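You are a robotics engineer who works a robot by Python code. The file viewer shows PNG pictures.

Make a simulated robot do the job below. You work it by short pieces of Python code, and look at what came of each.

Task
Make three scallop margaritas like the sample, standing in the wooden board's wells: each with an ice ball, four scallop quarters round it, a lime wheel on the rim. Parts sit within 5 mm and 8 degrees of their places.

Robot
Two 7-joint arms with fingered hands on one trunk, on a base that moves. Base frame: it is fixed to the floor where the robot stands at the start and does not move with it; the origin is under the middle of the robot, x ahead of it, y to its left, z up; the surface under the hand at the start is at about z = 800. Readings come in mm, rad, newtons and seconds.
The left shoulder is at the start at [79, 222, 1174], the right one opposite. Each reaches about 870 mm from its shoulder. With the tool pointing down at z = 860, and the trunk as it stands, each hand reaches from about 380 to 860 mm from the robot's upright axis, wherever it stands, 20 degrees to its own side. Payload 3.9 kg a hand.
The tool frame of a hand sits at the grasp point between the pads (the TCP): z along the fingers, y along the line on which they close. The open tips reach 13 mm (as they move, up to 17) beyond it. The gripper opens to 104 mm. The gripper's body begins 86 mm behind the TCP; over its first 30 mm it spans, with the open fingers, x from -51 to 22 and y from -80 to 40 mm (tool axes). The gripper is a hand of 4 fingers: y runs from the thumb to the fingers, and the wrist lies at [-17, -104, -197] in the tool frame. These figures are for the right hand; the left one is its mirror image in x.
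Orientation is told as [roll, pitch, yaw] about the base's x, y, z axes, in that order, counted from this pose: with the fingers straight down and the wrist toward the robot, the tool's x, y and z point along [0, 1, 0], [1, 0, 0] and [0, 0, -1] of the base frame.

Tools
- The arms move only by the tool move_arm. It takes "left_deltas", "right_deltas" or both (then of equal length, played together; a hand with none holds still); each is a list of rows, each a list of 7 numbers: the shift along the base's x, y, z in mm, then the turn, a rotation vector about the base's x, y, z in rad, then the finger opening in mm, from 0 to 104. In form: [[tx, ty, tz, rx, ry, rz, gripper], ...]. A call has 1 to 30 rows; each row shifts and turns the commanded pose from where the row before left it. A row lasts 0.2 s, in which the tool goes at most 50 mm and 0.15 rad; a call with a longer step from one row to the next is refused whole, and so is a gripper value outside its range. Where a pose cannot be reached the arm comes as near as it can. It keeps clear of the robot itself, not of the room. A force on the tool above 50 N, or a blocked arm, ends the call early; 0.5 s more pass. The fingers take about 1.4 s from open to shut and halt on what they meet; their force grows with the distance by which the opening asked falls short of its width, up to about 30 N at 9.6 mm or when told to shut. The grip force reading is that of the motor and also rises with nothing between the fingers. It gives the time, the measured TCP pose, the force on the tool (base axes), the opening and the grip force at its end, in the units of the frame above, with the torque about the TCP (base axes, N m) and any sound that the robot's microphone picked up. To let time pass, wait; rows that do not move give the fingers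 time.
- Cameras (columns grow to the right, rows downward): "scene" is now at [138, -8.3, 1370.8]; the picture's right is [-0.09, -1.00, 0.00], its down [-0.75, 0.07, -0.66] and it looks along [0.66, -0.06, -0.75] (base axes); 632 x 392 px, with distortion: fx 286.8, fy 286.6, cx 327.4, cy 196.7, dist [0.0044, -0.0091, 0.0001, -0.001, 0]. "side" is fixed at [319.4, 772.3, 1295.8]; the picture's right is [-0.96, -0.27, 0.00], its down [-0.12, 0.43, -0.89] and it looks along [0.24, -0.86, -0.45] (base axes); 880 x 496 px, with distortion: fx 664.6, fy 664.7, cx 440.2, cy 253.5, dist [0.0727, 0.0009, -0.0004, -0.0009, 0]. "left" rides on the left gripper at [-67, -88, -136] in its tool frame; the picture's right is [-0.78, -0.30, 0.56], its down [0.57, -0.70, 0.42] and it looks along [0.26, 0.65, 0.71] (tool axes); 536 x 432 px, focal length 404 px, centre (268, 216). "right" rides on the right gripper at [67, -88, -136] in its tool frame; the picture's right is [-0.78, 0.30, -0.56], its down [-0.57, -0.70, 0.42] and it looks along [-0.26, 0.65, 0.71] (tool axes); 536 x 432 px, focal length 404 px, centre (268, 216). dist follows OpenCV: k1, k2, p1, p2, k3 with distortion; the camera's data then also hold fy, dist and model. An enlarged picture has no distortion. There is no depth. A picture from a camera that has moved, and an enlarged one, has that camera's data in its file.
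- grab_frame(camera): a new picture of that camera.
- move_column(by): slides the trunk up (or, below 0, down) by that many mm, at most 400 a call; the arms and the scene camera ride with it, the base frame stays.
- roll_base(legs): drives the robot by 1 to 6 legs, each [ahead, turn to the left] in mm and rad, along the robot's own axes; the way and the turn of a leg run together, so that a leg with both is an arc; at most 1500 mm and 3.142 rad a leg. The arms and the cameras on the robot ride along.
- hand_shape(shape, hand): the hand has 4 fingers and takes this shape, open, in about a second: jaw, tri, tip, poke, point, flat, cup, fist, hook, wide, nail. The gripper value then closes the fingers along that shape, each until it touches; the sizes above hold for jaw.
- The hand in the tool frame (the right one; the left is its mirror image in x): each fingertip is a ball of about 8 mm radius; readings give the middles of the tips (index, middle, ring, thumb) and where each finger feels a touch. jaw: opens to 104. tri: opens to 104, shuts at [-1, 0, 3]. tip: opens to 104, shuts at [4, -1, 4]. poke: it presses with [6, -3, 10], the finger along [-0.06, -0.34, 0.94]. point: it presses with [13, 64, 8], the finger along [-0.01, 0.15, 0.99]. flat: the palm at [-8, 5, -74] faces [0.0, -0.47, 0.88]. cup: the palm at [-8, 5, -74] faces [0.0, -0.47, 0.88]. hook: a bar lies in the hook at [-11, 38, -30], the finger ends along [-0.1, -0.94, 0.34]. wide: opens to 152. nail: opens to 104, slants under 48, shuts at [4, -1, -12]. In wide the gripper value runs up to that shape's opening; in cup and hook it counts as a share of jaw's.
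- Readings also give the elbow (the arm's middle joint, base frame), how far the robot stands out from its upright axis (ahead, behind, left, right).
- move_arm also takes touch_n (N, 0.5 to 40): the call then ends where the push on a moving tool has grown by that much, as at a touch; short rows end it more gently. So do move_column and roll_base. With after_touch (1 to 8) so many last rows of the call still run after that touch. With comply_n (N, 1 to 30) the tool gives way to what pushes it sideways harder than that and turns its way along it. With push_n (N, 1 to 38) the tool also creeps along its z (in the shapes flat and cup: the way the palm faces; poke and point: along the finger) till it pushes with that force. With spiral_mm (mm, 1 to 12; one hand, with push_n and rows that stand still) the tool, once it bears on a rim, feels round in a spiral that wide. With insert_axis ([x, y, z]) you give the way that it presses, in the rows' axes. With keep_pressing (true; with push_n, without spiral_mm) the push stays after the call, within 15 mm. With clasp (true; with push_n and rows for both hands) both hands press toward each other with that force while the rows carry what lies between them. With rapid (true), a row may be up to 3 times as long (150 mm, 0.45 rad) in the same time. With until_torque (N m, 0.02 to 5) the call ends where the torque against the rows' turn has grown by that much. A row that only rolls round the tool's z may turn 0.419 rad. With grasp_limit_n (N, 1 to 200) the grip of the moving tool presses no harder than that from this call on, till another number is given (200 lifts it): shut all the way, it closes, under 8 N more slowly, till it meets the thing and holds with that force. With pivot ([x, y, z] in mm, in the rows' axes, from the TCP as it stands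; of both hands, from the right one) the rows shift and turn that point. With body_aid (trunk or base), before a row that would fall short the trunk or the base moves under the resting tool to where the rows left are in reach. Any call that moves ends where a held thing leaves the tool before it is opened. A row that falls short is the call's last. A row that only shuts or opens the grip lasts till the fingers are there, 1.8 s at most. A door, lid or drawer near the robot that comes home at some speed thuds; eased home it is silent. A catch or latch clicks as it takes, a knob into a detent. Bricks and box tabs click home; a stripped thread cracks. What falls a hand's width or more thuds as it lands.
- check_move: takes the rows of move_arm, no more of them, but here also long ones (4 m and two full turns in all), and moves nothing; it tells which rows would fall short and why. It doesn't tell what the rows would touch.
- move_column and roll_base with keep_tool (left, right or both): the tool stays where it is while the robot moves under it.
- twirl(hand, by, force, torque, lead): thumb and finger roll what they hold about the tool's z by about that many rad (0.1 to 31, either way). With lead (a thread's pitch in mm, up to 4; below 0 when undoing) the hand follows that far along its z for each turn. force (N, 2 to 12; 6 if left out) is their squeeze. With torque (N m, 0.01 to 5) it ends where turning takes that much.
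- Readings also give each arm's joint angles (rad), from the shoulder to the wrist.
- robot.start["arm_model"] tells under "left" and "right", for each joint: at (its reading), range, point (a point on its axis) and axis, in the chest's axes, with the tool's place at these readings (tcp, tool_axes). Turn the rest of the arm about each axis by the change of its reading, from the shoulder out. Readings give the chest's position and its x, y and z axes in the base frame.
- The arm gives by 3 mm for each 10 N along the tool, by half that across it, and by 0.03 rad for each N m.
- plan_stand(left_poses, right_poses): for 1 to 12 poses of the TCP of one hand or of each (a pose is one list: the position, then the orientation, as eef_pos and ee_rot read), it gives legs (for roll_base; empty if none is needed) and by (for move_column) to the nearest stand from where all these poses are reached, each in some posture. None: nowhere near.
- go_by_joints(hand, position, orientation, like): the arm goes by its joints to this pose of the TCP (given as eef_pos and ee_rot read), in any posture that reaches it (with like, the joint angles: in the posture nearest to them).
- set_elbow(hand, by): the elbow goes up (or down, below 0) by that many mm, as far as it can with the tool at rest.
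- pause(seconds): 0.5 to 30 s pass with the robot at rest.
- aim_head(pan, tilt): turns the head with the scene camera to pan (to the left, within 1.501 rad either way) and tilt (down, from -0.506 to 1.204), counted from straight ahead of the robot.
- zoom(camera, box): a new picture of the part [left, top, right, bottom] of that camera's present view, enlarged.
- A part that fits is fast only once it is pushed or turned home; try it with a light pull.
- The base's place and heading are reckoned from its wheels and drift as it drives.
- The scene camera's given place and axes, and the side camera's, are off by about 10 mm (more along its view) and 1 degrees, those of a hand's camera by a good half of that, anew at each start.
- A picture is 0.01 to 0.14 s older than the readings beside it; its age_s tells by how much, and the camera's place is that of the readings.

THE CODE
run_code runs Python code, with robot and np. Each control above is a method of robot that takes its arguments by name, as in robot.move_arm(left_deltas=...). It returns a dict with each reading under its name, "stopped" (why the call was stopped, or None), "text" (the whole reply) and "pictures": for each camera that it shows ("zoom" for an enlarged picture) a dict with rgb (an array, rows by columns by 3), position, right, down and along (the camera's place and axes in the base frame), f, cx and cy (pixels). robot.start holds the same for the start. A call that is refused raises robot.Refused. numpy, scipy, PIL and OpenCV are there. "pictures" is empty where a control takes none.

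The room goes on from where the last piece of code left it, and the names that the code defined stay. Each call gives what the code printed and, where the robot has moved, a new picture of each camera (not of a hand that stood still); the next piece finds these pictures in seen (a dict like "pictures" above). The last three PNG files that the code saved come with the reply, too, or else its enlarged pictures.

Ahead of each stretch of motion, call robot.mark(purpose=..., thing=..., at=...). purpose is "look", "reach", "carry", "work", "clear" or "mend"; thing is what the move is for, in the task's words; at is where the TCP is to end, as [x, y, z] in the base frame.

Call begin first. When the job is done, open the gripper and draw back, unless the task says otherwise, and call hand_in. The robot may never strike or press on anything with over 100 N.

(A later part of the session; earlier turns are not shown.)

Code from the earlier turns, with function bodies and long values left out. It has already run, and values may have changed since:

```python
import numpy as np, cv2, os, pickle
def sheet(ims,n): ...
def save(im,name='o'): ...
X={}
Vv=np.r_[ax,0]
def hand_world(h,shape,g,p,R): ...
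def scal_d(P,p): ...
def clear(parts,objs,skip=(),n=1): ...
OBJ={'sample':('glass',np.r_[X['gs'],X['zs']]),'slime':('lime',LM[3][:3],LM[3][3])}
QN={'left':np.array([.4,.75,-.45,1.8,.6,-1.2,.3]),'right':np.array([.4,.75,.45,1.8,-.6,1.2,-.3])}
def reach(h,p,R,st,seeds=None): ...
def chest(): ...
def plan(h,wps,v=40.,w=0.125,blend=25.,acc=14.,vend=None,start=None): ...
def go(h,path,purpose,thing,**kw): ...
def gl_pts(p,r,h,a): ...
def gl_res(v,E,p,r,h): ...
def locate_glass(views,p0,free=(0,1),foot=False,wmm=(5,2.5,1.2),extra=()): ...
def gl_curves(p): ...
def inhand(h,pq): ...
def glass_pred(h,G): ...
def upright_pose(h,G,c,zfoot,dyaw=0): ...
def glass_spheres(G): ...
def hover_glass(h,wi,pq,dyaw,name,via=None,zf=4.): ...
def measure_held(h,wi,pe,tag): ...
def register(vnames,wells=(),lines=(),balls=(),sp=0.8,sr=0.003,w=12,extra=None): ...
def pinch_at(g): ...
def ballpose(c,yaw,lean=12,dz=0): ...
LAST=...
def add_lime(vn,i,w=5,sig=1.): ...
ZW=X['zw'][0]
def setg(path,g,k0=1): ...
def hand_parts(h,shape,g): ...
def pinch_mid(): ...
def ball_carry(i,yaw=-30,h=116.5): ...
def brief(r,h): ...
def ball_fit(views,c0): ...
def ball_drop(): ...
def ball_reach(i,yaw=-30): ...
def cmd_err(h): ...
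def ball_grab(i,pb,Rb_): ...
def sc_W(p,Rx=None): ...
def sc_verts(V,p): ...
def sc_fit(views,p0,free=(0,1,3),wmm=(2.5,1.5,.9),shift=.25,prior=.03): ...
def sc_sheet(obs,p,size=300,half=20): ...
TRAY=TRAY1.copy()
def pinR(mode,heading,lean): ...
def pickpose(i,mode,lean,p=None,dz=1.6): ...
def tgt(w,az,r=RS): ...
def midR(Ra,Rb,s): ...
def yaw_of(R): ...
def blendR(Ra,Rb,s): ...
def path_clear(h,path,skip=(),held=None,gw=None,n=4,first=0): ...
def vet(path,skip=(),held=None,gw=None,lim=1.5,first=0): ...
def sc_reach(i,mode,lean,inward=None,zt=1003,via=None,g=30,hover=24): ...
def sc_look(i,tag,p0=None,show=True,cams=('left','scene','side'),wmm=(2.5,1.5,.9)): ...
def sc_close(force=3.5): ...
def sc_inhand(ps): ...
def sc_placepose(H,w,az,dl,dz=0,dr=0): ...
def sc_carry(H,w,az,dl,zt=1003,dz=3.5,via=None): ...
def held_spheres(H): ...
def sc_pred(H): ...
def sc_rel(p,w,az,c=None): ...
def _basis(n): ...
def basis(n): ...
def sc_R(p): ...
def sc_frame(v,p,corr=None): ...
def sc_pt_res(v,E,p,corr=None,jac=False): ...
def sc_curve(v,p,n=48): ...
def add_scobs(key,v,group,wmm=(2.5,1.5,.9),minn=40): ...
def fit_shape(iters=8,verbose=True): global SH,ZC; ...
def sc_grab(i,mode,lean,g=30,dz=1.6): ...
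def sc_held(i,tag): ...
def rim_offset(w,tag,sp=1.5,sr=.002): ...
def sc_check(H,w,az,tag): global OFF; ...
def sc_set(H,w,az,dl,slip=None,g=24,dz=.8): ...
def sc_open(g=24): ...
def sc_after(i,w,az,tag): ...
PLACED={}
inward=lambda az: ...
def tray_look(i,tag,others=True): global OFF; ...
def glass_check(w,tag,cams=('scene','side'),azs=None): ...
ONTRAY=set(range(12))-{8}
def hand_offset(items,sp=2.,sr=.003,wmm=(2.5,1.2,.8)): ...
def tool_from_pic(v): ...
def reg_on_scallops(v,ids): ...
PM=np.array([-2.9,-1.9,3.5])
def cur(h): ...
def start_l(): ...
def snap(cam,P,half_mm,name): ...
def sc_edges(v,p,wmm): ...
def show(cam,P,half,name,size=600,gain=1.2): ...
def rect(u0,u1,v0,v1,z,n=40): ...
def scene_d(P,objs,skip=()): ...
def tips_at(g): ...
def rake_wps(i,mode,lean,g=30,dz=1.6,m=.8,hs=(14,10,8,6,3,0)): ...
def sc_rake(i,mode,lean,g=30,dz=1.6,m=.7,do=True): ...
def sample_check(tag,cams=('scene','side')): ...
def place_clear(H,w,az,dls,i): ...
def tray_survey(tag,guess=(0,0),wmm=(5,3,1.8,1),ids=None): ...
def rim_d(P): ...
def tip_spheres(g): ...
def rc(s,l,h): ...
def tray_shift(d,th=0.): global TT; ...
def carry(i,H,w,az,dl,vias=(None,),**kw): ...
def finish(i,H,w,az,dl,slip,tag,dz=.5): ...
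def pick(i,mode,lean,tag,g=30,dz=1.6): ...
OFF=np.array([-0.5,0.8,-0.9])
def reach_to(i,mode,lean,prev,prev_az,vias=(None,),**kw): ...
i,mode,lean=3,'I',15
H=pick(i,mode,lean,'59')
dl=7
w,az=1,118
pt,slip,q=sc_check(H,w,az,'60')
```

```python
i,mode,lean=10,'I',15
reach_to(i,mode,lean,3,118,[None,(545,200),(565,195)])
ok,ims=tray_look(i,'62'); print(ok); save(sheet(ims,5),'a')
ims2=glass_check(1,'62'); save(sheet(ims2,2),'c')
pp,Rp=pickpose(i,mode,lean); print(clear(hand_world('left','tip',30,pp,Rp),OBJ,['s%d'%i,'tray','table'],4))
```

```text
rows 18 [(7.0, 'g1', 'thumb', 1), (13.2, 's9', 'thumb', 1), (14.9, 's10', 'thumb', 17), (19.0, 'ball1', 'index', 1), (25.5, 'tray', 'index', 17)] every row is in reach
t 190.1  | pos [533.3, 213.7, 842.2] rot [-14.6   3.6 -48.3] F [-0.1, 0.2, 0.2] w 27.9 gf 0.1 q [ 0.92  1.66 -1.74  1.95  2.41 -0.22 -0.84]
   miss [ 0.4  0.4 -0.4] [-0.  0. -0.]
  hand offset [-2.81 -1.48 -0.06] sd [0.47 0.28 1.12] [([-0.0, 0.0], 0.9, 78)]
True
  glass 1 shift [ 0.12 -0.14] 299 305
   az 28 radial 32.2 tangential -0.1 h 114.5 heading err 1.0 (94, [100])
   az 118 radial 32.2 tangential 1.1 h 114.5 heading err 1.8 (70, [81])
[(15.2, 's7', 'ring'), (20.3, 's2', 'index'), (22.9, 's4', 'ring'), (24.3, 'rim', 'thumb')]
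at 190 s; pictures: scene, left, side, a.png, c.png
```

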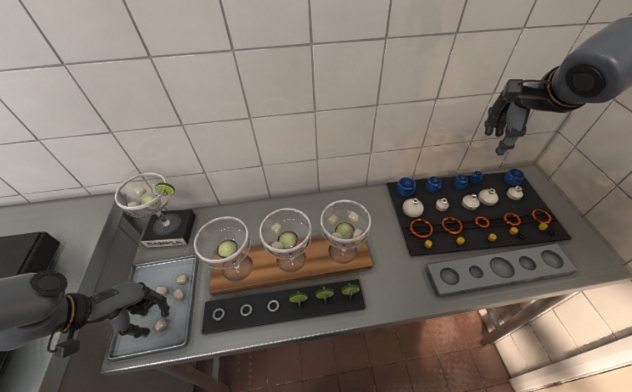

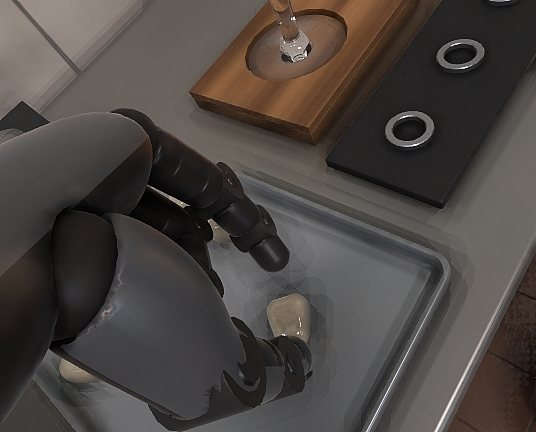

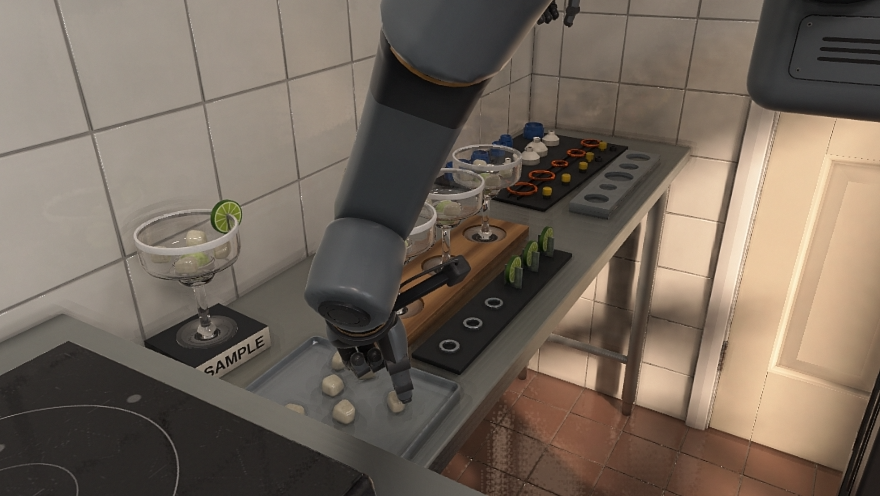

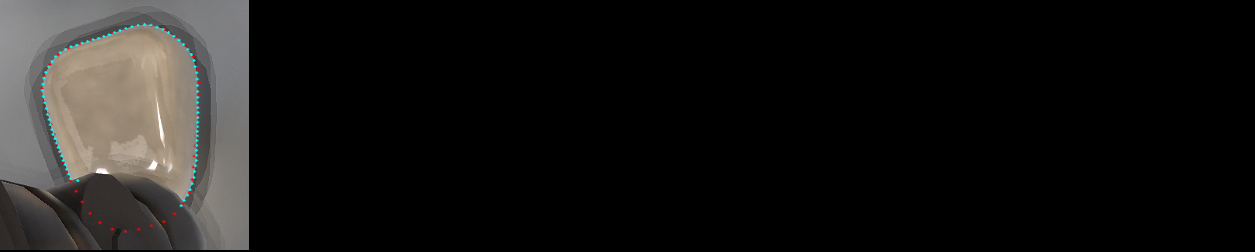

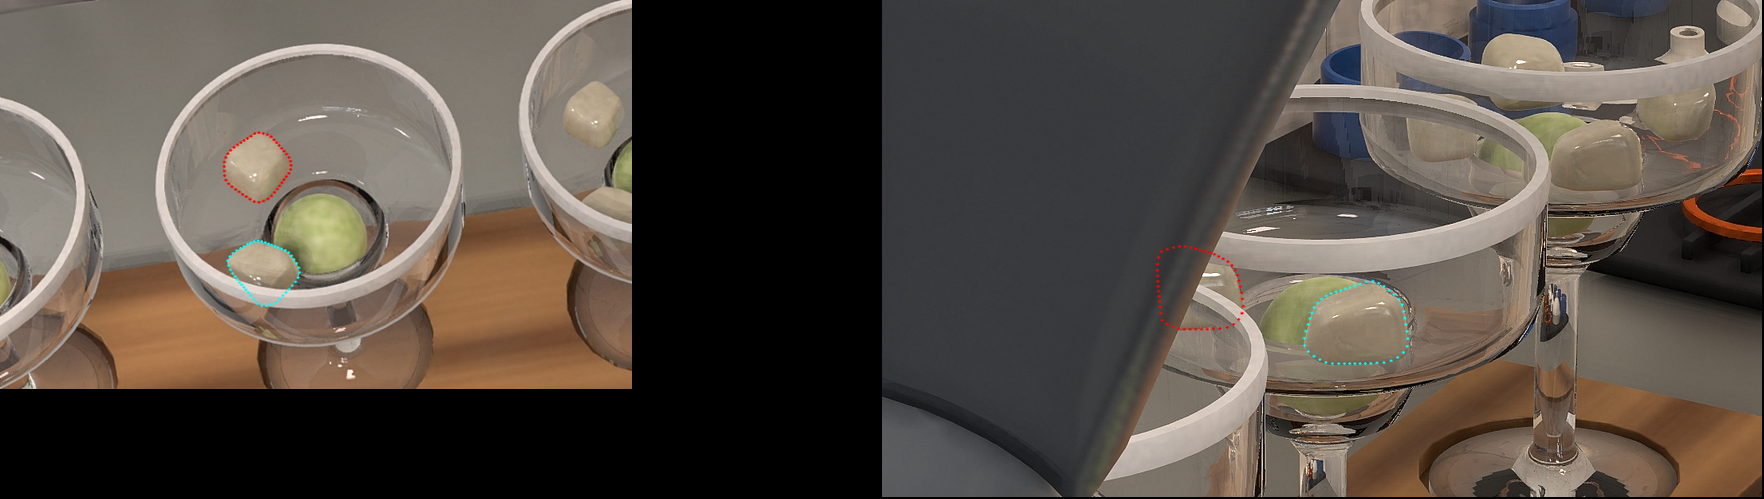

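```python
def square(H,mode):
    d=H[0]-PM; assert abs(d[0])<2.2 and abs(d[1])<2.5 and 13<LAST['left_grip_width']<21,(d,LAST['left_grip_width'])
H=pick(i,mode,lean,'63',dz=1.8); square(H,mode)
place_clear(H,1,208,(7,9),i)
dl=8; w,az=1,208
carry(i,H,w,az,dl,[None,(545,200),(565,195)])
pt,slip,q=sc_check(H,w,az,'64')
```

```text
t 191.4  | pos [537.2, 214.1, 819.4] rot [-14.6   3.6 -48.3] F [0.1, 0.2, -0.4] w 27.9 gf 0.1 q [ 0.83  1.59 -1.66  1.87  2.46 -0.23 -0.91]
   miss [-0.4  0.2  0.1] [-0.  0. -0.]
  pinch offset along, across, up [0.39 0.25 1.86]
t 192.5  | pos [537.4, 214.2, 819.2] rot [-14.6   3.6 -48.2] F [0.7, 0.1, 0.5] w 14.0 gf 3.7 q [ 0.83  1.59 -1.66  1.87  2.46 -0.23 -0.91]
   tips [[-8.1, 13.6, 4.9], [11.0, -3.6, -49.6], [29.9, -7.2, -59.0], [0.3, -17.0, 2.2]] ['left_touch: [[-7.8, 8.7, 6.0], -, -, [-2.0, -12.1, 5.9]]']
  moved by [-2.54  0.45] turned -1.1 (63, [65]) | free fit [-2.43  0.39 -0.29] -1.2 [-0.5  0.2]
  in hand [-3.76 -3.6   5.18]
   side [-0.14  1.88] 7.1 (59, [79])
   scene [2.28 0.2 ] 1.6 (75, [76])
  dl 7 yaw -49.0 [[(2.1, 'g1', 'index'), (8.1, 's9', 'ring'), (11.0, 's3', 'thumb')], [(1.6, 'g1', 'index'), (8.1, 's9', 'ring'), (11.1, 's3', 'thumb')]]
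  dl 9 yaw -49.0 [[(2.5, 'g1', 'index'), (6.2, 's9', 'ring'), (10.3, 's3', 'thumb')], [(1.9, 'g1', 'index'), (6.2, 's9', 'ring'), (10.4, 's3', 'thumb')]]
  rows 18 [(2.8, 'g1', 'held', 17), (3.0, 'g1', 'index', 17), (7.9, 'ball1', 'held', 17), (9.5, 's9', 'ring', 17), (12.0, 's3', 'thumb', 17)] every row is in reach
t 196.4  | pos [540.6, -124.3, 935.7] rot [-22.2   5.5 -48.9] F [-0.4, 0.2, 0.6] w 12.8 gf 3.6 q [ 1.11  1.08 -1.6   2.03  0.96 -0.49  1.04]
   miss [ 0.5  0.6 -0.1] [ 0.1 -0.2 -0.1]
  hand offset from rim [-1.08 -1.78 -1.67] 58 66
  slip [ 0.18 -0.38 -1.53] [ 0.7 -7.6  6.9] (39, [56])
  predicted: radial 33.5 tangential 0.8 h 116.5 heading err -0.1 roll [7.8 0.1]
at 196 s; pictures: scene, left, side, b.png, a.png
```

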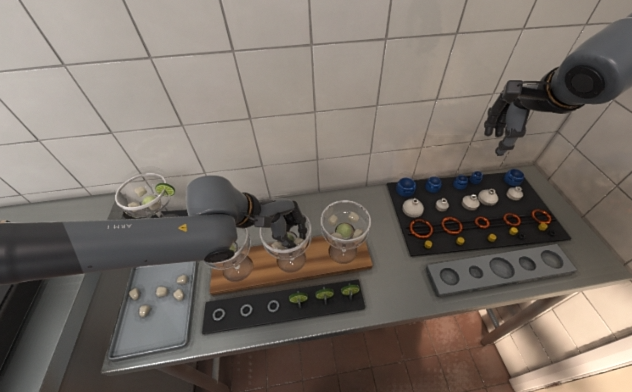

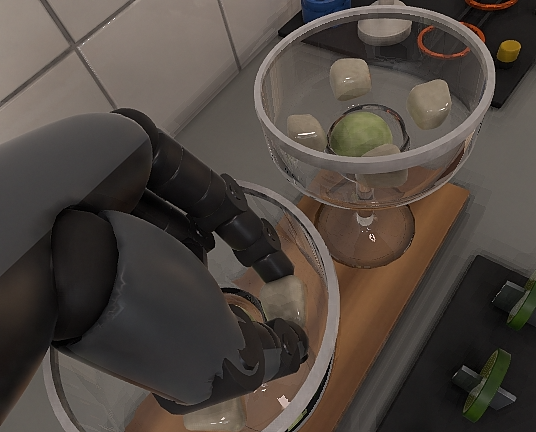

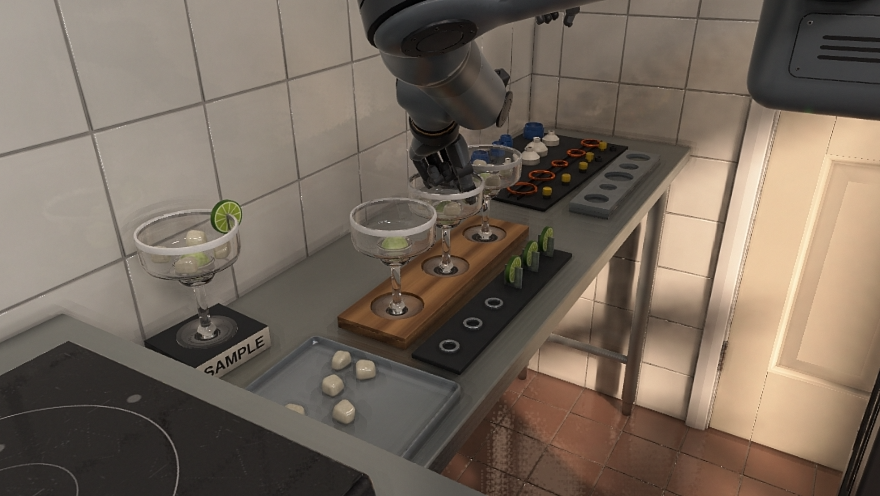

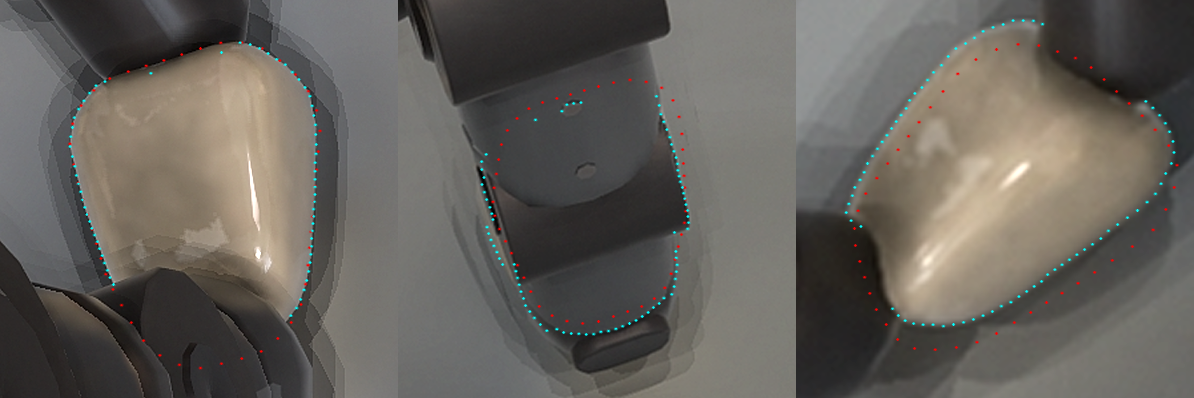

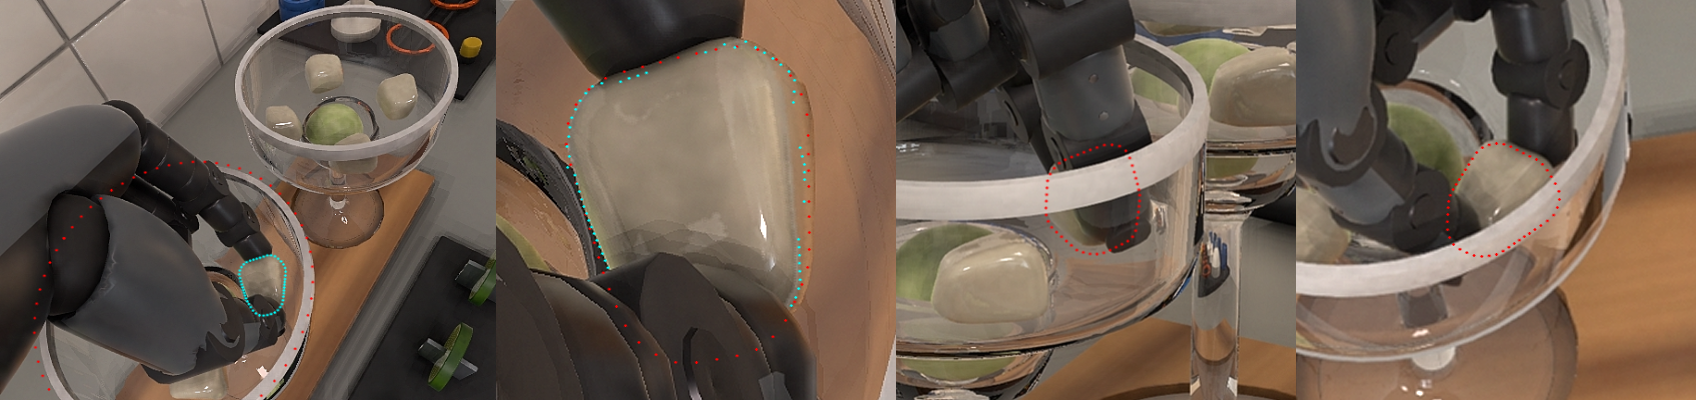

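```python
finish(i,H,w,az,dl,slip*0,'65',dz=.7)
def hand_glass(w,tag,azs=(28,118,208,298),keep=None):
    v=snap('left',np.r_[X['g%db'%w],ZW+130],65,'lg%s_%d'%(tag,w)); p0=np.r_[X['g%db'%w],ZW+145.3,0,0]
    pg,n,m=locate_glass([v],p0-np.r_[OFF,0,0],free=(0,1,2),wmm=(4,2,1)); o=(p0-pg)[:3]; print('  rim offset',o,n,m); ims=[]
    for az in azs:
        if (w,az) not in PLACED: continue
        p0=PLACED[(w,az)]-np.r_[o,0]; vv=snap('left',p0[:3],22,'lg%s_%d_%d'%(tag,w,az))
        p,q,obs=sc_fit([vv],p0,shift=.01,wmm=(2.5,1.5,.9),prior=.03); print('   az',az,sc_rel(p+np.r_[o,0],w,az),q); ims+=sc_sheet(obs,p,400,17)
        p6,q6,_=sc_fit([vv],np.r_[p,0,0],free=(0,1,3,4,5),shift=.01,wmm=(1.3,.8),prior=.1); print('      free tilt',np.degrees(p6[3]-p[3]).round(1),np.degrees(p6[4:]).round(1),q6)
        if keep is not None: keep[(w,az)]=(vv,o)
    return ims
KV={}
ims=hand_glass(2,'65',keep=KV); save(sheet(ims,4),'b')
```

```text
last step [ 0.54  1.16 -0.99]
t 197.1  | pos [541.2, -122.3, 933.2] rot [-22.2   5.5 -48.9] F [0.1, 0.7, 0.0] w 12.8 gf 3.6 q [ 1.1   1.09 -1.6   2.03  0.95 -0.49  1.04]
  at release: radial 32.6 tangential 0.1 h 115.8 heading err -0.1
t 198.5  | pos [541.3, -122.4, 933.3] rot [-22.2   5.5 -48.9] F [-0.6, -0.1, -0.3] w 23.4 gf 0.0 q [ 1.1   1.09 -1.6   2.03  0.95 -0.49  1.04]
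   tips [[-8.7, 19.1, 3.8], [10.5, -4.6, -46.3], [29.5, -7.4, -54.6], [0.3, -20.6, 3.4]] []
  placed: radial 33.8 tangential -0.4 h 114.5 heading err 2.9 (60, [85])
  rim offset [-1.64 -0.63  1.49] 168 178
   az 28 radial 33.8 tangential 1.0 h 114.5 heading err 3.8 (65, [83])
      free tilt 0.4 [ 1.4 -5.5] (66, [81])
   az 118 radial 34.2 tangential -0.7 h 114.5 heading err 4.4 (63, [75])
      free tilt 0.8 [-0.5 -1.4] (66, [76])
   az 208 radial 34.6 tangential 0.6 h 114.5 heading err -2.3 (100, [100])
      free tilt 0.2 [0.5 1.4] (100, [100])
   az 298 radial 34.6 tangential 1.0 h 114.5 heading err 0.5 (91, [94])
      free tilt 0.4 [0.  0.6] (91, [94])
at 199 s; pictures: scene, left, side, a.png, b.png
```

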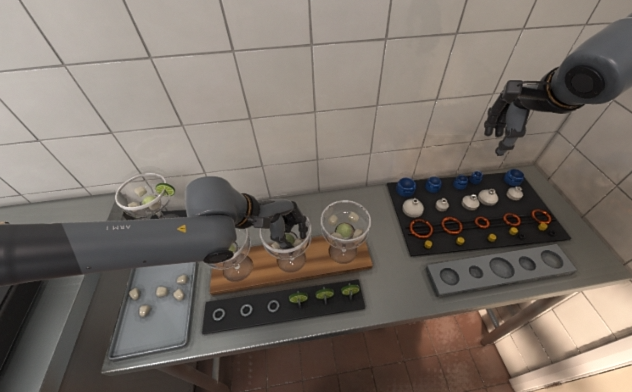

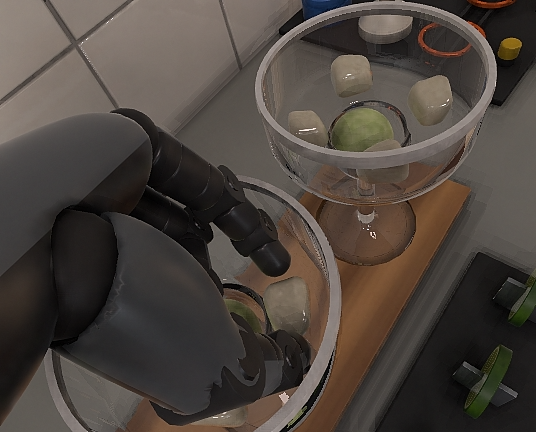

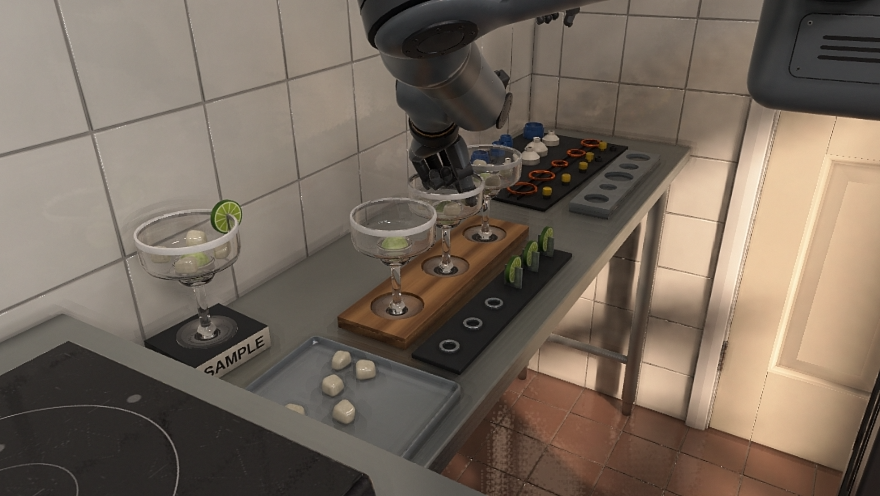

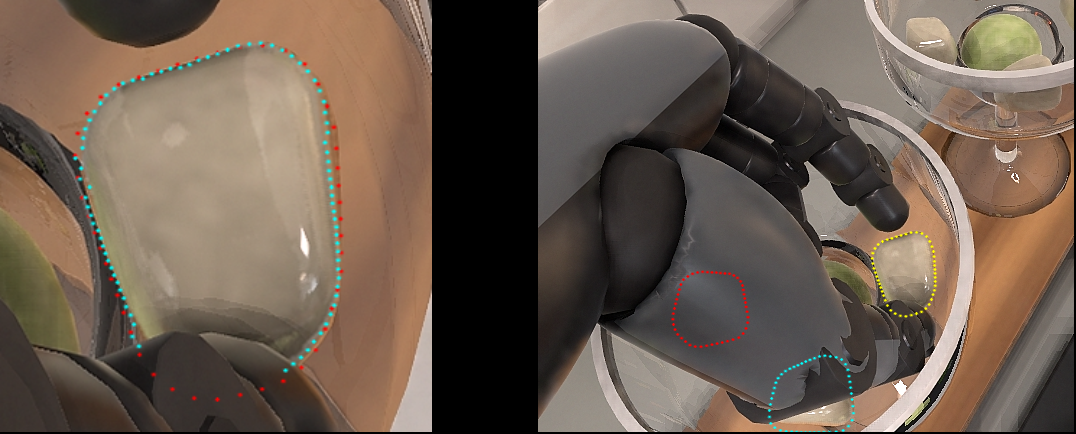

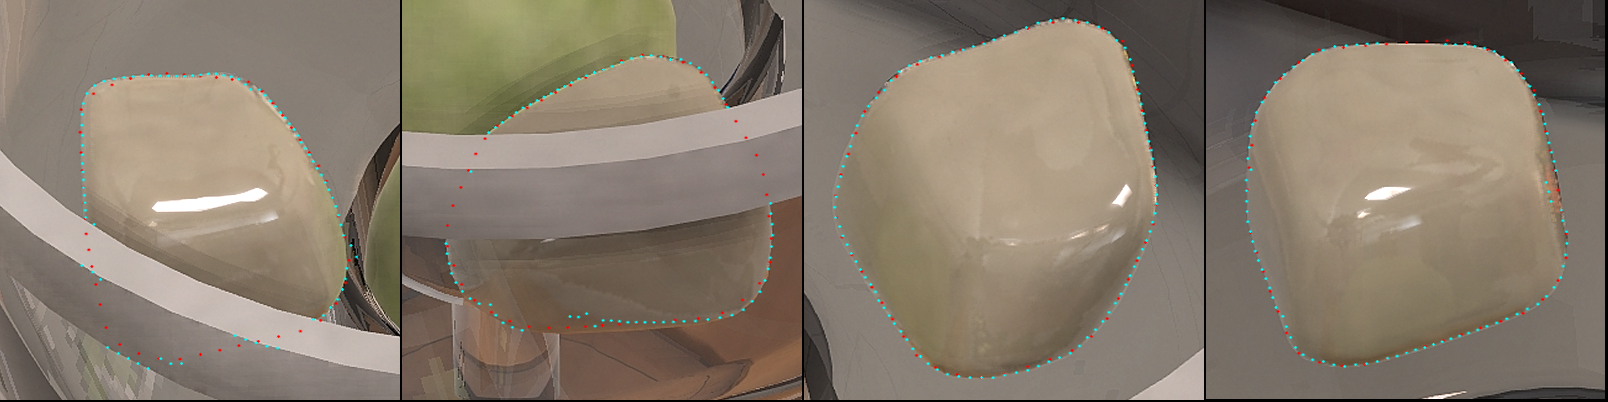

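```python
o_,ims=tray_survey('65',wmm=(3,1.8,1))
st=chest()
for j in (6,4,2,7,1):
  for m_,ls in (('I',(1,5,10,15)),('O',(5,10,15,18))):
    for l_ in ls:
        pp,Rp=pickpose(j,m_,l_); S4=tip_spheres(28); q_,e_,mm=reach('left',pp,Rp,st,[np.array(LAST['left_joint angles']),QN['left']])
        print(j,m_,l_,'yaw',yaw_of(Rp).round(),'rim',(rim_d(pp+S4[:,:3]@Rp.T)-S4[:,3]).min().round(1),clear(hand_world('left','tip',28,pp,Rp),OBJ,['s%d'%j,'tray','table','rim'],3),round(e_),round(mm,2))
```

```text
1 [-0.  0.] -0.1 (195, [100, 100]) [('side', [-0.2, 0.0], -0.5), ('scene', [0.1, 0.1], 0.6)]
2 [ 0.3 -0. ] -0.2 (197, [100, 100]) [('side', [0.2, -0.2], -0.6), ('scene', [0.5, 0.0], 0.8)]
4 [0.1 0.1] 0.6 (200, [100, 100]) [('side', [-0.0, -0.1], 0.7), ('scene', [0.3, 0.2], 0.8)]
6 [0.3 0.3] -0.2 (100, [100]) [('scene', [0.3, 0.2], -0.2)]
7 [ 0.1 -0.2] -0.1 (185, [100, 86]) [('side', [-0.0, -0.5], -0.5), ('scene', [0.3, -0.0], -0.2)]
6 I 1 yaw 29.0 rim -0.1 [(7.0, 'counter', 'ring'), (9.8, 's7', 'thumb'), (30.1, 's4', 'thumb')] 0 0.74
6 I 5 yaw 29.0 rim 0.2 [(1.9, 'counter', 'ring'), (10.0, 's7', 'thumb'), (30.8, 's4', 'thumb')] 0 0.73
6 I 10 yaw 28.0 rim 0.6 [(-4.1, 'counter', 'ring'), (10.3, 's7', 'thumb'), (31.6, 's4', 'thumb')] 0 0.72
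6 I 15 yaw 28.0 rim 1.0 [(-9.7, 'counter', 'ring'), (10.5, 's7', 'thumb'), (32.1, 's4', 'thumb')] 0 0.71
6 O 5 yaw -151.0 rim -1.6 [(-11.6, 'hob', 'cam'), (5.3, 's7', 'index'), (26.6, 'counter', 'palm')] 0 0.39
6 O 10 yaw -152.0 rim -1.3 [(-22.4, 'hob', 'cam'), (5.6, 's7', 'index'), (19.7, 'counter', 'palm')] 0 0.37
6 O 15 yaw -152.0 rim -1.0 [(-32.5, 'hob', 'cam'), (6.0, 's7', 'index'), (12.7, 'counter', 'palm')] 0 0.35
6 O 18 yaw -152.0 rim -0.7 [(-38.1, 'hob', 'cam'), (6.2, 's7', 'index'), (7.8, 'counter', 'cam')] 0 0.33
4 I 1 yaw 82.0 rim 38.0 [(3.6, 's2', 'thumb'), (9.3, 's1', 'thumb'), (12.3, 's6', 'index')] 0 0.36
4 I 5 yaw 82.0 rim 37.9 [(3.3, 's2', 'thumb'), (9.9, 's1', 'thumb'), (12.1, 's6', 'index')] 0 0.39
4 I 10 yaw 82.0 rim 37.9 [(2.8, 's2', 'thumb'), (10.5, 's1', 'thumb'), (11.9, 's6', 'index')] 0 0.41
4 I 15 yaw 82.0 rim 37.9 [(2.4, 's2', 'thumb'), (10.2, 's7', 'ring'), (10.9, 's1', 'thumb')] 0 0.49
4 O 5 yaw -98.0 rim 35.4 [(-1.5, 's2', 'index'), (10.8, 's1', 'index'), (17.4, 's6', 'thumb')] 0 0.96
4 O 10 yaw -98.0 rim 35.4 [(-1.9, 's2', 'index'), (11.4, 's1', 'index'), (17.1, 's6', 'thumb')] 0 1.11
4 O 15 yaw -98.0 rim 35.3 [(-2.4, 's2', 'index'), (11.7, 's1', 'index'), (16.9, 's6', 'thumb')] 0 1.08
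4 O 18 yaw -98.0 rim 35.3 [(-2.7, 's2', 'index'), (11.9, 's1', 'index'), (16.8, 's6', 'thumb')] 0 1.04
2 I 1 yaw 37.0 rim 3.1 [(-11.1, 'g0', 'cam'), (4.1, 's1', 'index'), (4.5, 's4', 'index')] 0 0.67
2 I 5 yaw 37.0 rim 3.1 [(-0.4, 'g0', 'cam'), (3.9, 's4', 'index'), (4.4, 's1', 'index')] 0 0.64
2 I 10 yaw 36.0 rim 3.2 [(3.1, 's4', 'index'), (4.7, 's1', 'index'), (13.3, 'g0', 'cam')] 0 0.61
2 I 15 yaw 36.0 rim 3.2 [(2.1, 's4', 'index'), (4.7, 's1', 'index'), (15.9, 's7', 'ring')] 0 0.59
2 O 5 yaw -143.0 rim 3.8 [(4.3, 's4', 'thumb'), (7.4, 's1', 'thumb'), (38.9, 'slate', 'index')] 0 0.61
2 O 10 yaw -144.0 rim 3.5 [(3.6, 's4', 'thumb'), (7.6, 's1', 'thumb'), (39.7, 'slate', 'index')] 0 0.61
2 O 15 yaw -144.0 rim 3.3 [(2.6, 's4', 'thumb'), (7.6, 's1', 'thumb'), (28.5, 'counter', 'cam')] 0 0.6
2 O 18 yaw -144.0 rim 3.2 [(2.0, 's4', 'thumb'), (7.6, 's1', 'thumb'), (20.1, 'counter', 'cam')] 0 0.83
7 I 1 yaw -10.0 rim 41.1 [(9.5, 's4', 'index'), (18.4, 's6', 'index'), (45.4, 'counter', 'palm')] 0 0.62
7 I 5 yaw -10.0 rim 41.0 [(9.9, 's4', 'index'), (17.5, 's6', 'index'), (39.1, 'counter', 'palm')] 0 0.64
7 I 10 yaw -11.0 rim 41.0 [(10.5, 's4', 'index'), (16.4, 's6', 'index'), (31.8, 'counter', 'palm')] 0 0.67
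7 I 15 yaw -11.0 rim 40.9 [(11.0, 's4', 'index'), (14.5, 's6', 'mid'), (24.0, 'counter', 'palm')] 0 0.7
7 O 5 yaw 170.0 rim 37.0 [(14.4, 's4', 'thumb'), (16.6, 's6', 'thumb'), (32.2, 'sample', 'palm')] 0 0.29
7 O 10 yaw 169.0 rim 37.1 [(14.7, 's4', 'thumb'), (15.4, 's6', 'thumb'), (24.7, 'counter', 'cam')] 0 0.2
7 O 15 yaw 169.0 rim 37.2 [(13.8, 's6', 'thumb'), (14.3, 'counter', 'cam'), (15.0, 's4', 'thumb')] 0 0.11
7 O 18 yaw 169.0 rim 37.2 [(7.8, 'counter', 'cam'), (12.9, 's6', 'thumb'), (15.1, 's4', 'thumb')] 0 0.05
1 I 1 yaw -86.0 rim -5.2 [(6.1, 's4', 'thumb'), (20.9, 's2', 'thumb'), (30.9, 'board', 'index')] 0 0.94
1 I 5 yaw -86.0 rim -5.2 [(6.6, 's4', 'thumb'), (20.9, 's2', 'thumb'), (30.9, 'board', 'index')] 0 1.0
1 I 10 yaw -86.0 rim -5.2 [(7.3, 's4', 'thumb'), (20.9, 's2', 'thumb'), (31.0, 'board', 'index')] 0 0.93
1 I 15 yaw -86.0 rim -5.2 [(7.7, 's4', 'thumb'), (21.0, 's2', 'thumb'), (30.8, 'sample', 'palm')] 0 0.83
1 O 5 yaw 94.0 rim -3.2 [(-8.9, 'g0', 'palm'), (6.0, 's4', 'index'), (24.8, 's2', 'index')] 0 0.22
1 O 10 yaw 94.0 rim -3.6 [(-10.4, 'g0', 'palm'), (6.7, 's4', 'index'), (24.7, 's2', 'index')] 0 0.23
1 O 15 yaw 94.0 rim -3.7 [(-10.1, 'g0', 'palm'), (7.3, 's4', 'index'), (24.7, 's2', 'index')] 0 0.28
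1 O 18 yaw 94.0 rim -3.6 [(-8.4, 'g0', 'palm'), (7.5, 's4', 'index'), (24.7, 's2', 'index')] 0 0.33
at 199 s; pictures: 663_zoom.png, 664_zoom.png, 665_zoom.png
```

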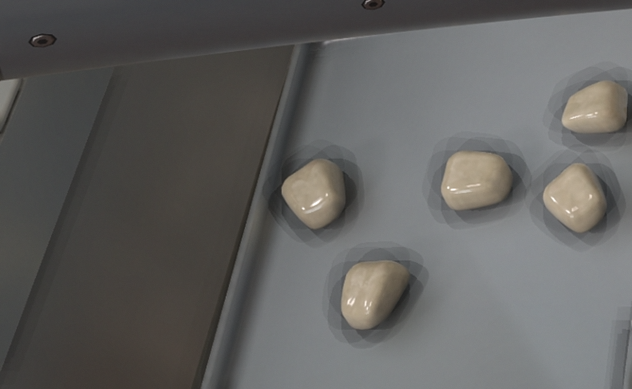

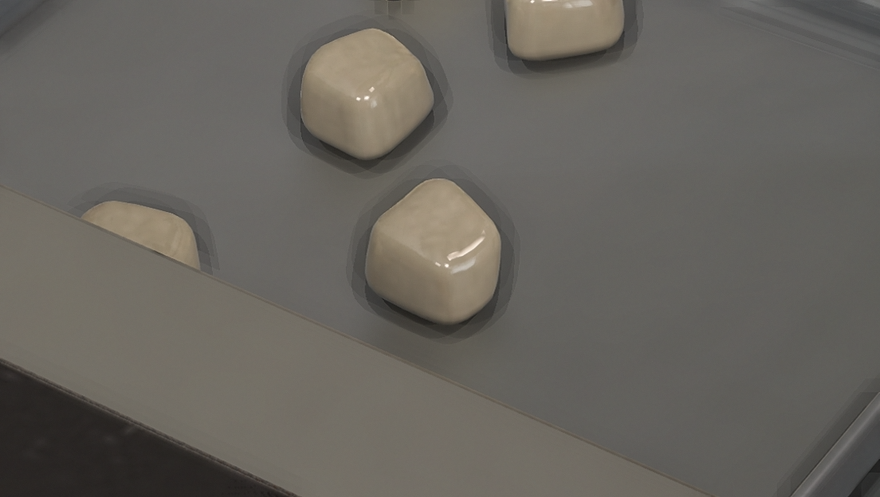

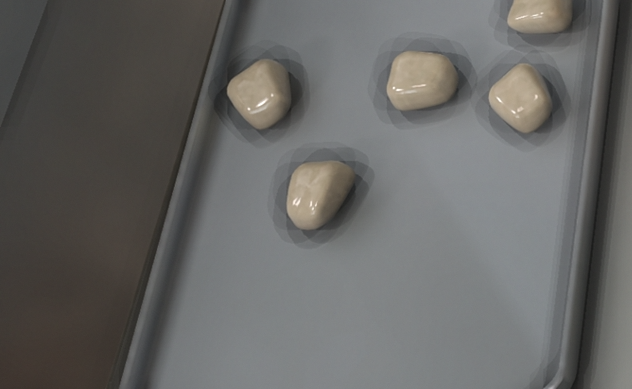

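```python
for j,p_ in o_.items():
    TRAY[j]=TRAY[j]+(p_-TRAY[j])*np.array([.5,.5,0,.3]); OBJ['s%d'%j]=('scal',TRAY[j])
i,mode,lean=6,'I',2
reach_to(i,mode,lean,10,208,[None,(620,240)],g=28)
ok,ims=tray_look(i,'66'); print(ok); save(sheet(ims,5),'a')
ims2=glass_check(1,'66'); save(sheet(ims2,2),'c')
print(LAST['left_fingertips'])
pp,Rp=pickpose(i,mode,lean,None,2); hd=np.array([np.cos(TRAY[i][3]),np.sin(TRAY[i][3]),0]); lat=np.cross([0,0,1],hd); lat*=-np.sign(lat@Vv); S4=tip_spheres(28)
for s,l in ((0,0),(2,0),(2,1),(3,1)):
    q_=pp+hd*s+lat*l; print(s,l,(rim_d(q_+S4[:,:3]@Rp.T)-S4[:,3]).min().round(1),(scal_d(q_+S4[:2,:3]@Rp.T,TRAY[i])-8).round(1),clear(hand_world('left','tip',28,q_,Rp),OBJ,['s%d'%i,'tray','table','rim'],3))
```

```text
rows 18 [(6.2, 'g1', 'index', 1), (8.8, 'counter', 'ring', 17), (13.9, 's6', 'thumb', 17), (14.6, 's3', 'thumb', 1), (19.4, 'rim', 'index', 17)] every row is in reach
t 202.5  | pos [631.7, 268.2, 842.2] rot [-2.1  0.8 28.7] F [-0.7, -0.8, 0.0] w 25.5 gf 0.0 q [ 0.71  1.54 -1.65  1.94  0.25 -0.87  2.26]
   miss [-0.2  0.1 -0.1] [-0.3  0.2  0.2]
  hand offset [-0.72  1.73  1.15] sd [0.13 0.12 0.3 ] [([0.0, -0.0], 1.1, 80), ([-0.0, 0.0], 0.4, 99)]
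True
  glass 1 shift [ 0.1  -0.14] 186 188
   az 28 radial 32.2 tangential -0.1 h 114.5 heading err 1.0 (93, [100])
   az 118 radial 32.3 tangential 1.1 h 114.5 heading err 1.6 (70, [78])
   az 208 radial 34.0 tangential -0.1 h 114.5 heading err 4.2 (61, [85])
[[-9.1, 19.5, 3.6], [11.4, -4.2, -46.1], [29.5, -7.4, -54.6], [-0.5, -21.4, 2.4]]
0 0 -0.1 [4.2 1.2] [(5.5, 'counter', 'ring'), (10.2, 's7', 'thumb'), (30.5, 's4', 'thumb')]
2 0 0.8 [2.2 3.2] [(6.5, 'counter', 'ring'), (8.4, 's7', 'thumb'), (30.1, 's4', 'thumb')]
2 1 1.7 [2.2 3.2] [(7.4, 'counter', 'ring'), (8.3, 's7', 'thumb'), (29.2, 's4', 'thumb')]
3 1 2.1 [1.2 4.2] [(7.4, 's7', 'thumb'), (7.9, 'counter', 'ring'), (29.0, 's4', 'thumb')]
at 202 s; pictures: scene, left, side, a.png, c.png
```

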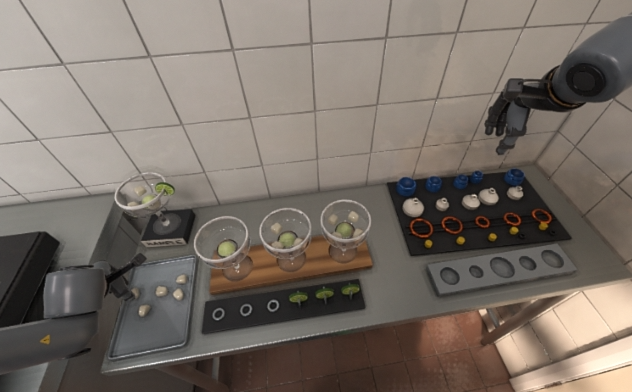

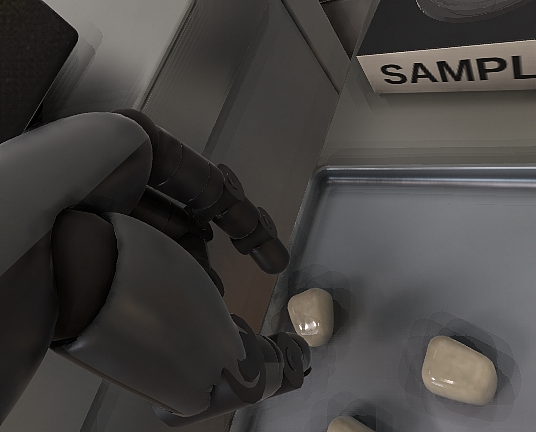

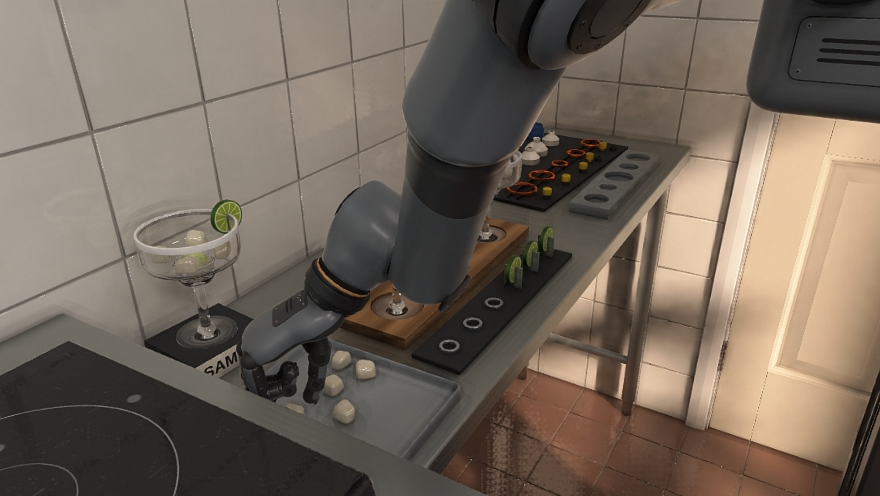

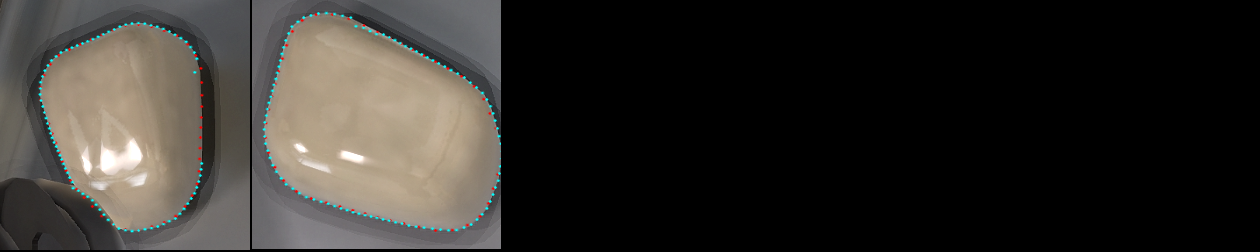

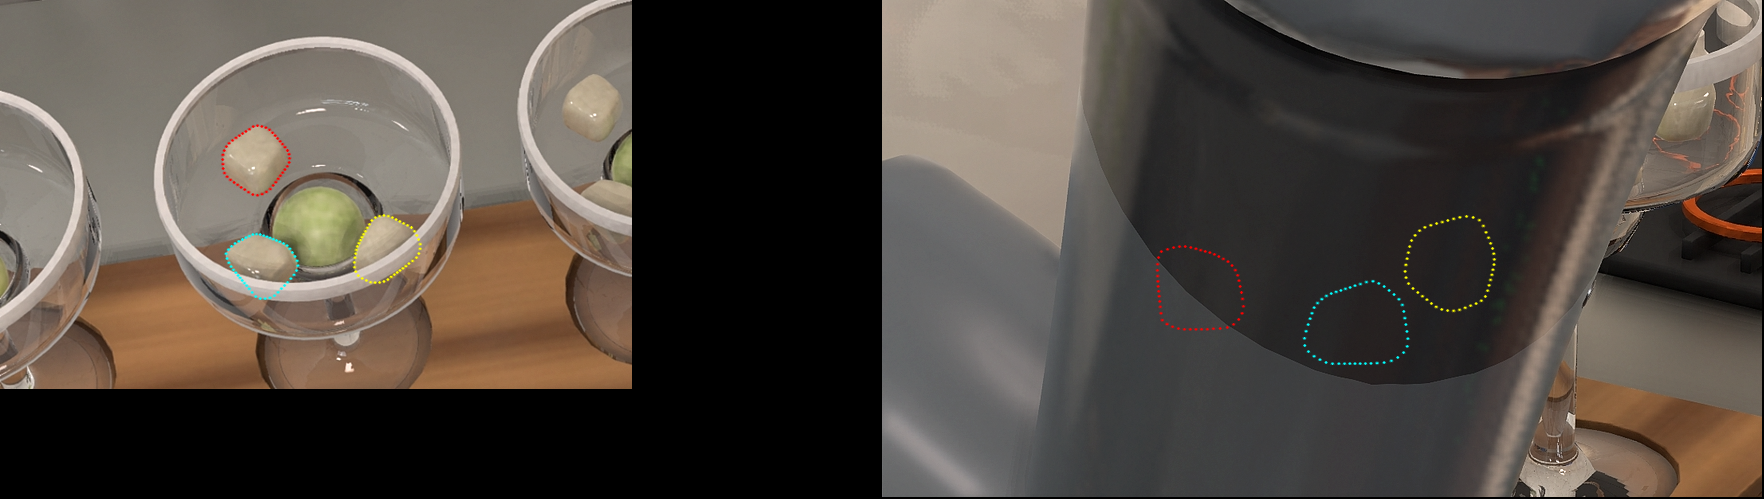

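```python
def pick2(i,mode,lean,tag,g,shift,dz=1.8):
    pp,Rp=pickpose(i,mode,lean,None,dz); p,R=start_l(); e=pp+shift-OFF
    path=setg(plan('left',[(np.r_[e[:2],e[2]+13],Rp,g),(e,Rp,g)],v=4.9,acc=4,blend=4,start=(p,R)),g)
    r=go('left',path,'reach','scallop quarter',touch_n=4); F=np.array(LAST['left_force']); assert not r['stopped'] and np.abs(F).max()<2.8,F
    TRAY[i]=TRAY[i]+np.r_[shift*.6,0]
    sc_close(); H,ph,q,ims=sc_held(i,tag); save(np.hstack([i_[:398,:398] for i_ in ims]),'b'); ONTRAY.discard(i); return H
H=pick2(i,mode,lean,'67',28,hd*1.3+lat*.8,1.9)
place_clear(H,1,298,(12,15,18,21),i)
```

```text
t 204.2  | pos [632.8, 263.5, 818.7] rot [-1.7  0.5 28.2] F [-0.1, 0.9, 0.0] w 25.5 gf 0.1 q [ 0.68  1.47 -1.65  1.87  0.2  -0.87  2.29]
   miss [ 0.1  0.  -0.3] [ 0.3  0.1 -0.3]
t 205.2  | pos [632.7, 264.0, 818.8] rot [-1.7  0.5 28.2] F [0.1, 0.4, 0.1] w 17.1 gf 3.6 q [ 0.68  1.47 -1.65  1.87  0.2  -0.87  2.29]
   tips [[-8.3, 15.8, 3.3], [11.1, -3.9, -49.3], [30.1, -7.4, -58.0], [0.3, -18.5, 3.5]] ['left_touch: [[-7.1, 10.6, 5.9], -, -, [-0.9, -11.7, 3.7]]']
  moved by [-0.45  2.  ] turned -3.3 (69, [78]) | free fit [-0.78  1.65  0.37] -5.6 [-3.6  5. ]
  in hand [-0.52 -0.86  5.56]
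  dl 12 yaw 45.0 [[(-0.5, 'g1', 'thumb'), (11.4, 's9', 'index'), (16.8, 'ball1', 'index')], [(-1.4, 'g1', 'thumb'), (11.3, 's9', 'index'), (16.9, 's3', 'ring')]]
  dl 15 yaw 44.0 [[(1.0, 'g1', 'thumb'), (10.4, 's9', 'index'), (14.0, 's3', 'ring')], [(0.1, 'g1', 'thumb'), (10.2, 's9', 'index'), (14.0, 's3', 'ring')]]
  dl 18 yaw 44.0 [[(2.4, 'g1', 'thumb'), (9.4, 's9', 'index'), (11.3, 's3', 'ring')], [(1.4, 'g1', 'thumb'), (9.2, 's9', 'index'), (11.3, 's3', 'ring')]]
  dl 21 yaw 44.0 [[(3.7, 'g1', 'thumb'), (8.4, 's9', 'index'), (8.6, 's3', 'ring')], [(2.5, 'g1', 'thumb'), (8.2, 's9', 'index'), (8.6, 's3', 'ring')]]
at 205 s; pictures: scene, left, side, b.png
```

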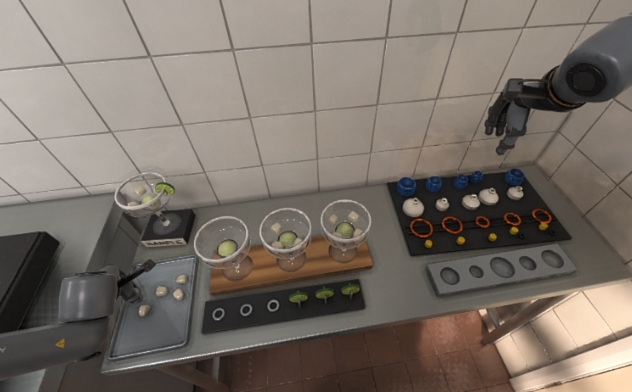

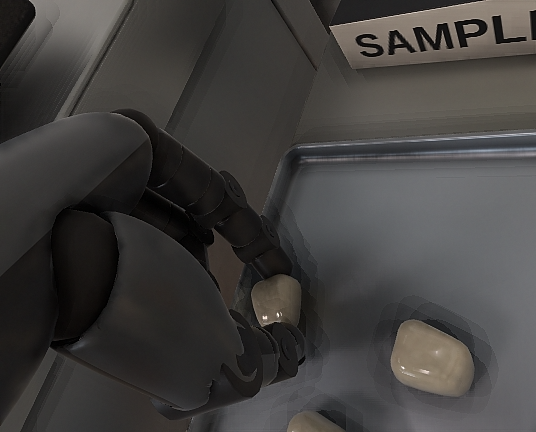

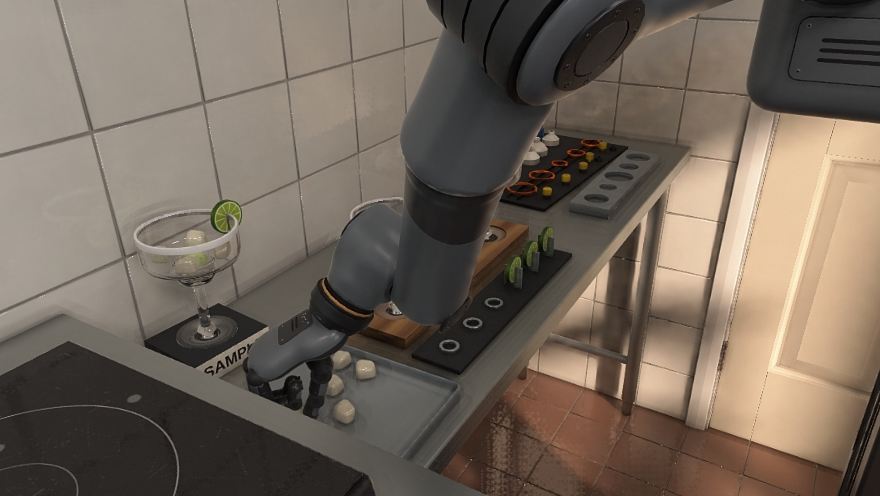

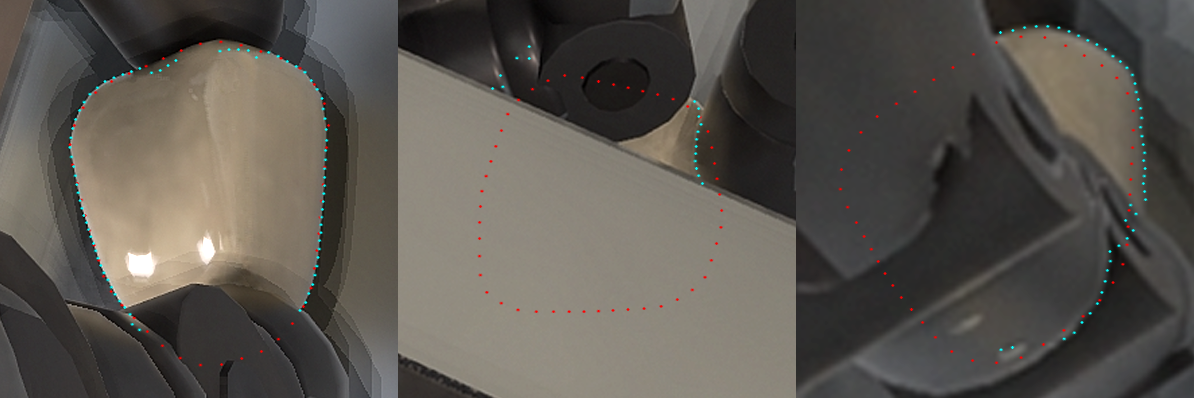

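```python
p,R=cur('left'); ps=np.r_[p+R@H[0],TRAY[6][3]+np.radians(-3.5)]; H=sc_inhand(ps)
dl=19; w,az=1,298
carry(i,H,w,az,dl,[(630,255),(620,240)])
pt,slip,q=sc_check(H,w,az,'68')
```

```text
rows 19 [(2.8, 'g1', 'held', 18), (3.5, 'g1', 'thumb', 18), (7.2, 'ball1', 'held', 18), (8.7, 'counter', 'ring', 0), (11.0, 's9', 'index', 18)] every row is in reach
t 209.5  | pos [575.4, -135.0, 936.7] rot [-20.1   6.   43.5] F [0.3, 0.3, -0.5] w 19.3 gf 3.9 q [ 1.09  0.67 -1.56  1.95  0.58 -1.65  2.82]
   miss [-0.5 -0.5  0.1] [-0.1 -0.1  0.3]
  hand offset from rim [ 0.49  1.54 -3.83] 45 56
  slip [-0.37 -0.83  0.66] [-0.7 -0.   4. ] (66, [80])
  predicted: radial 29.4 tangential -0.5 h 120.1 heading err 0.3 roll [19.2  0. ]
at 209 s; pictures: scene, left, side, a.png
```

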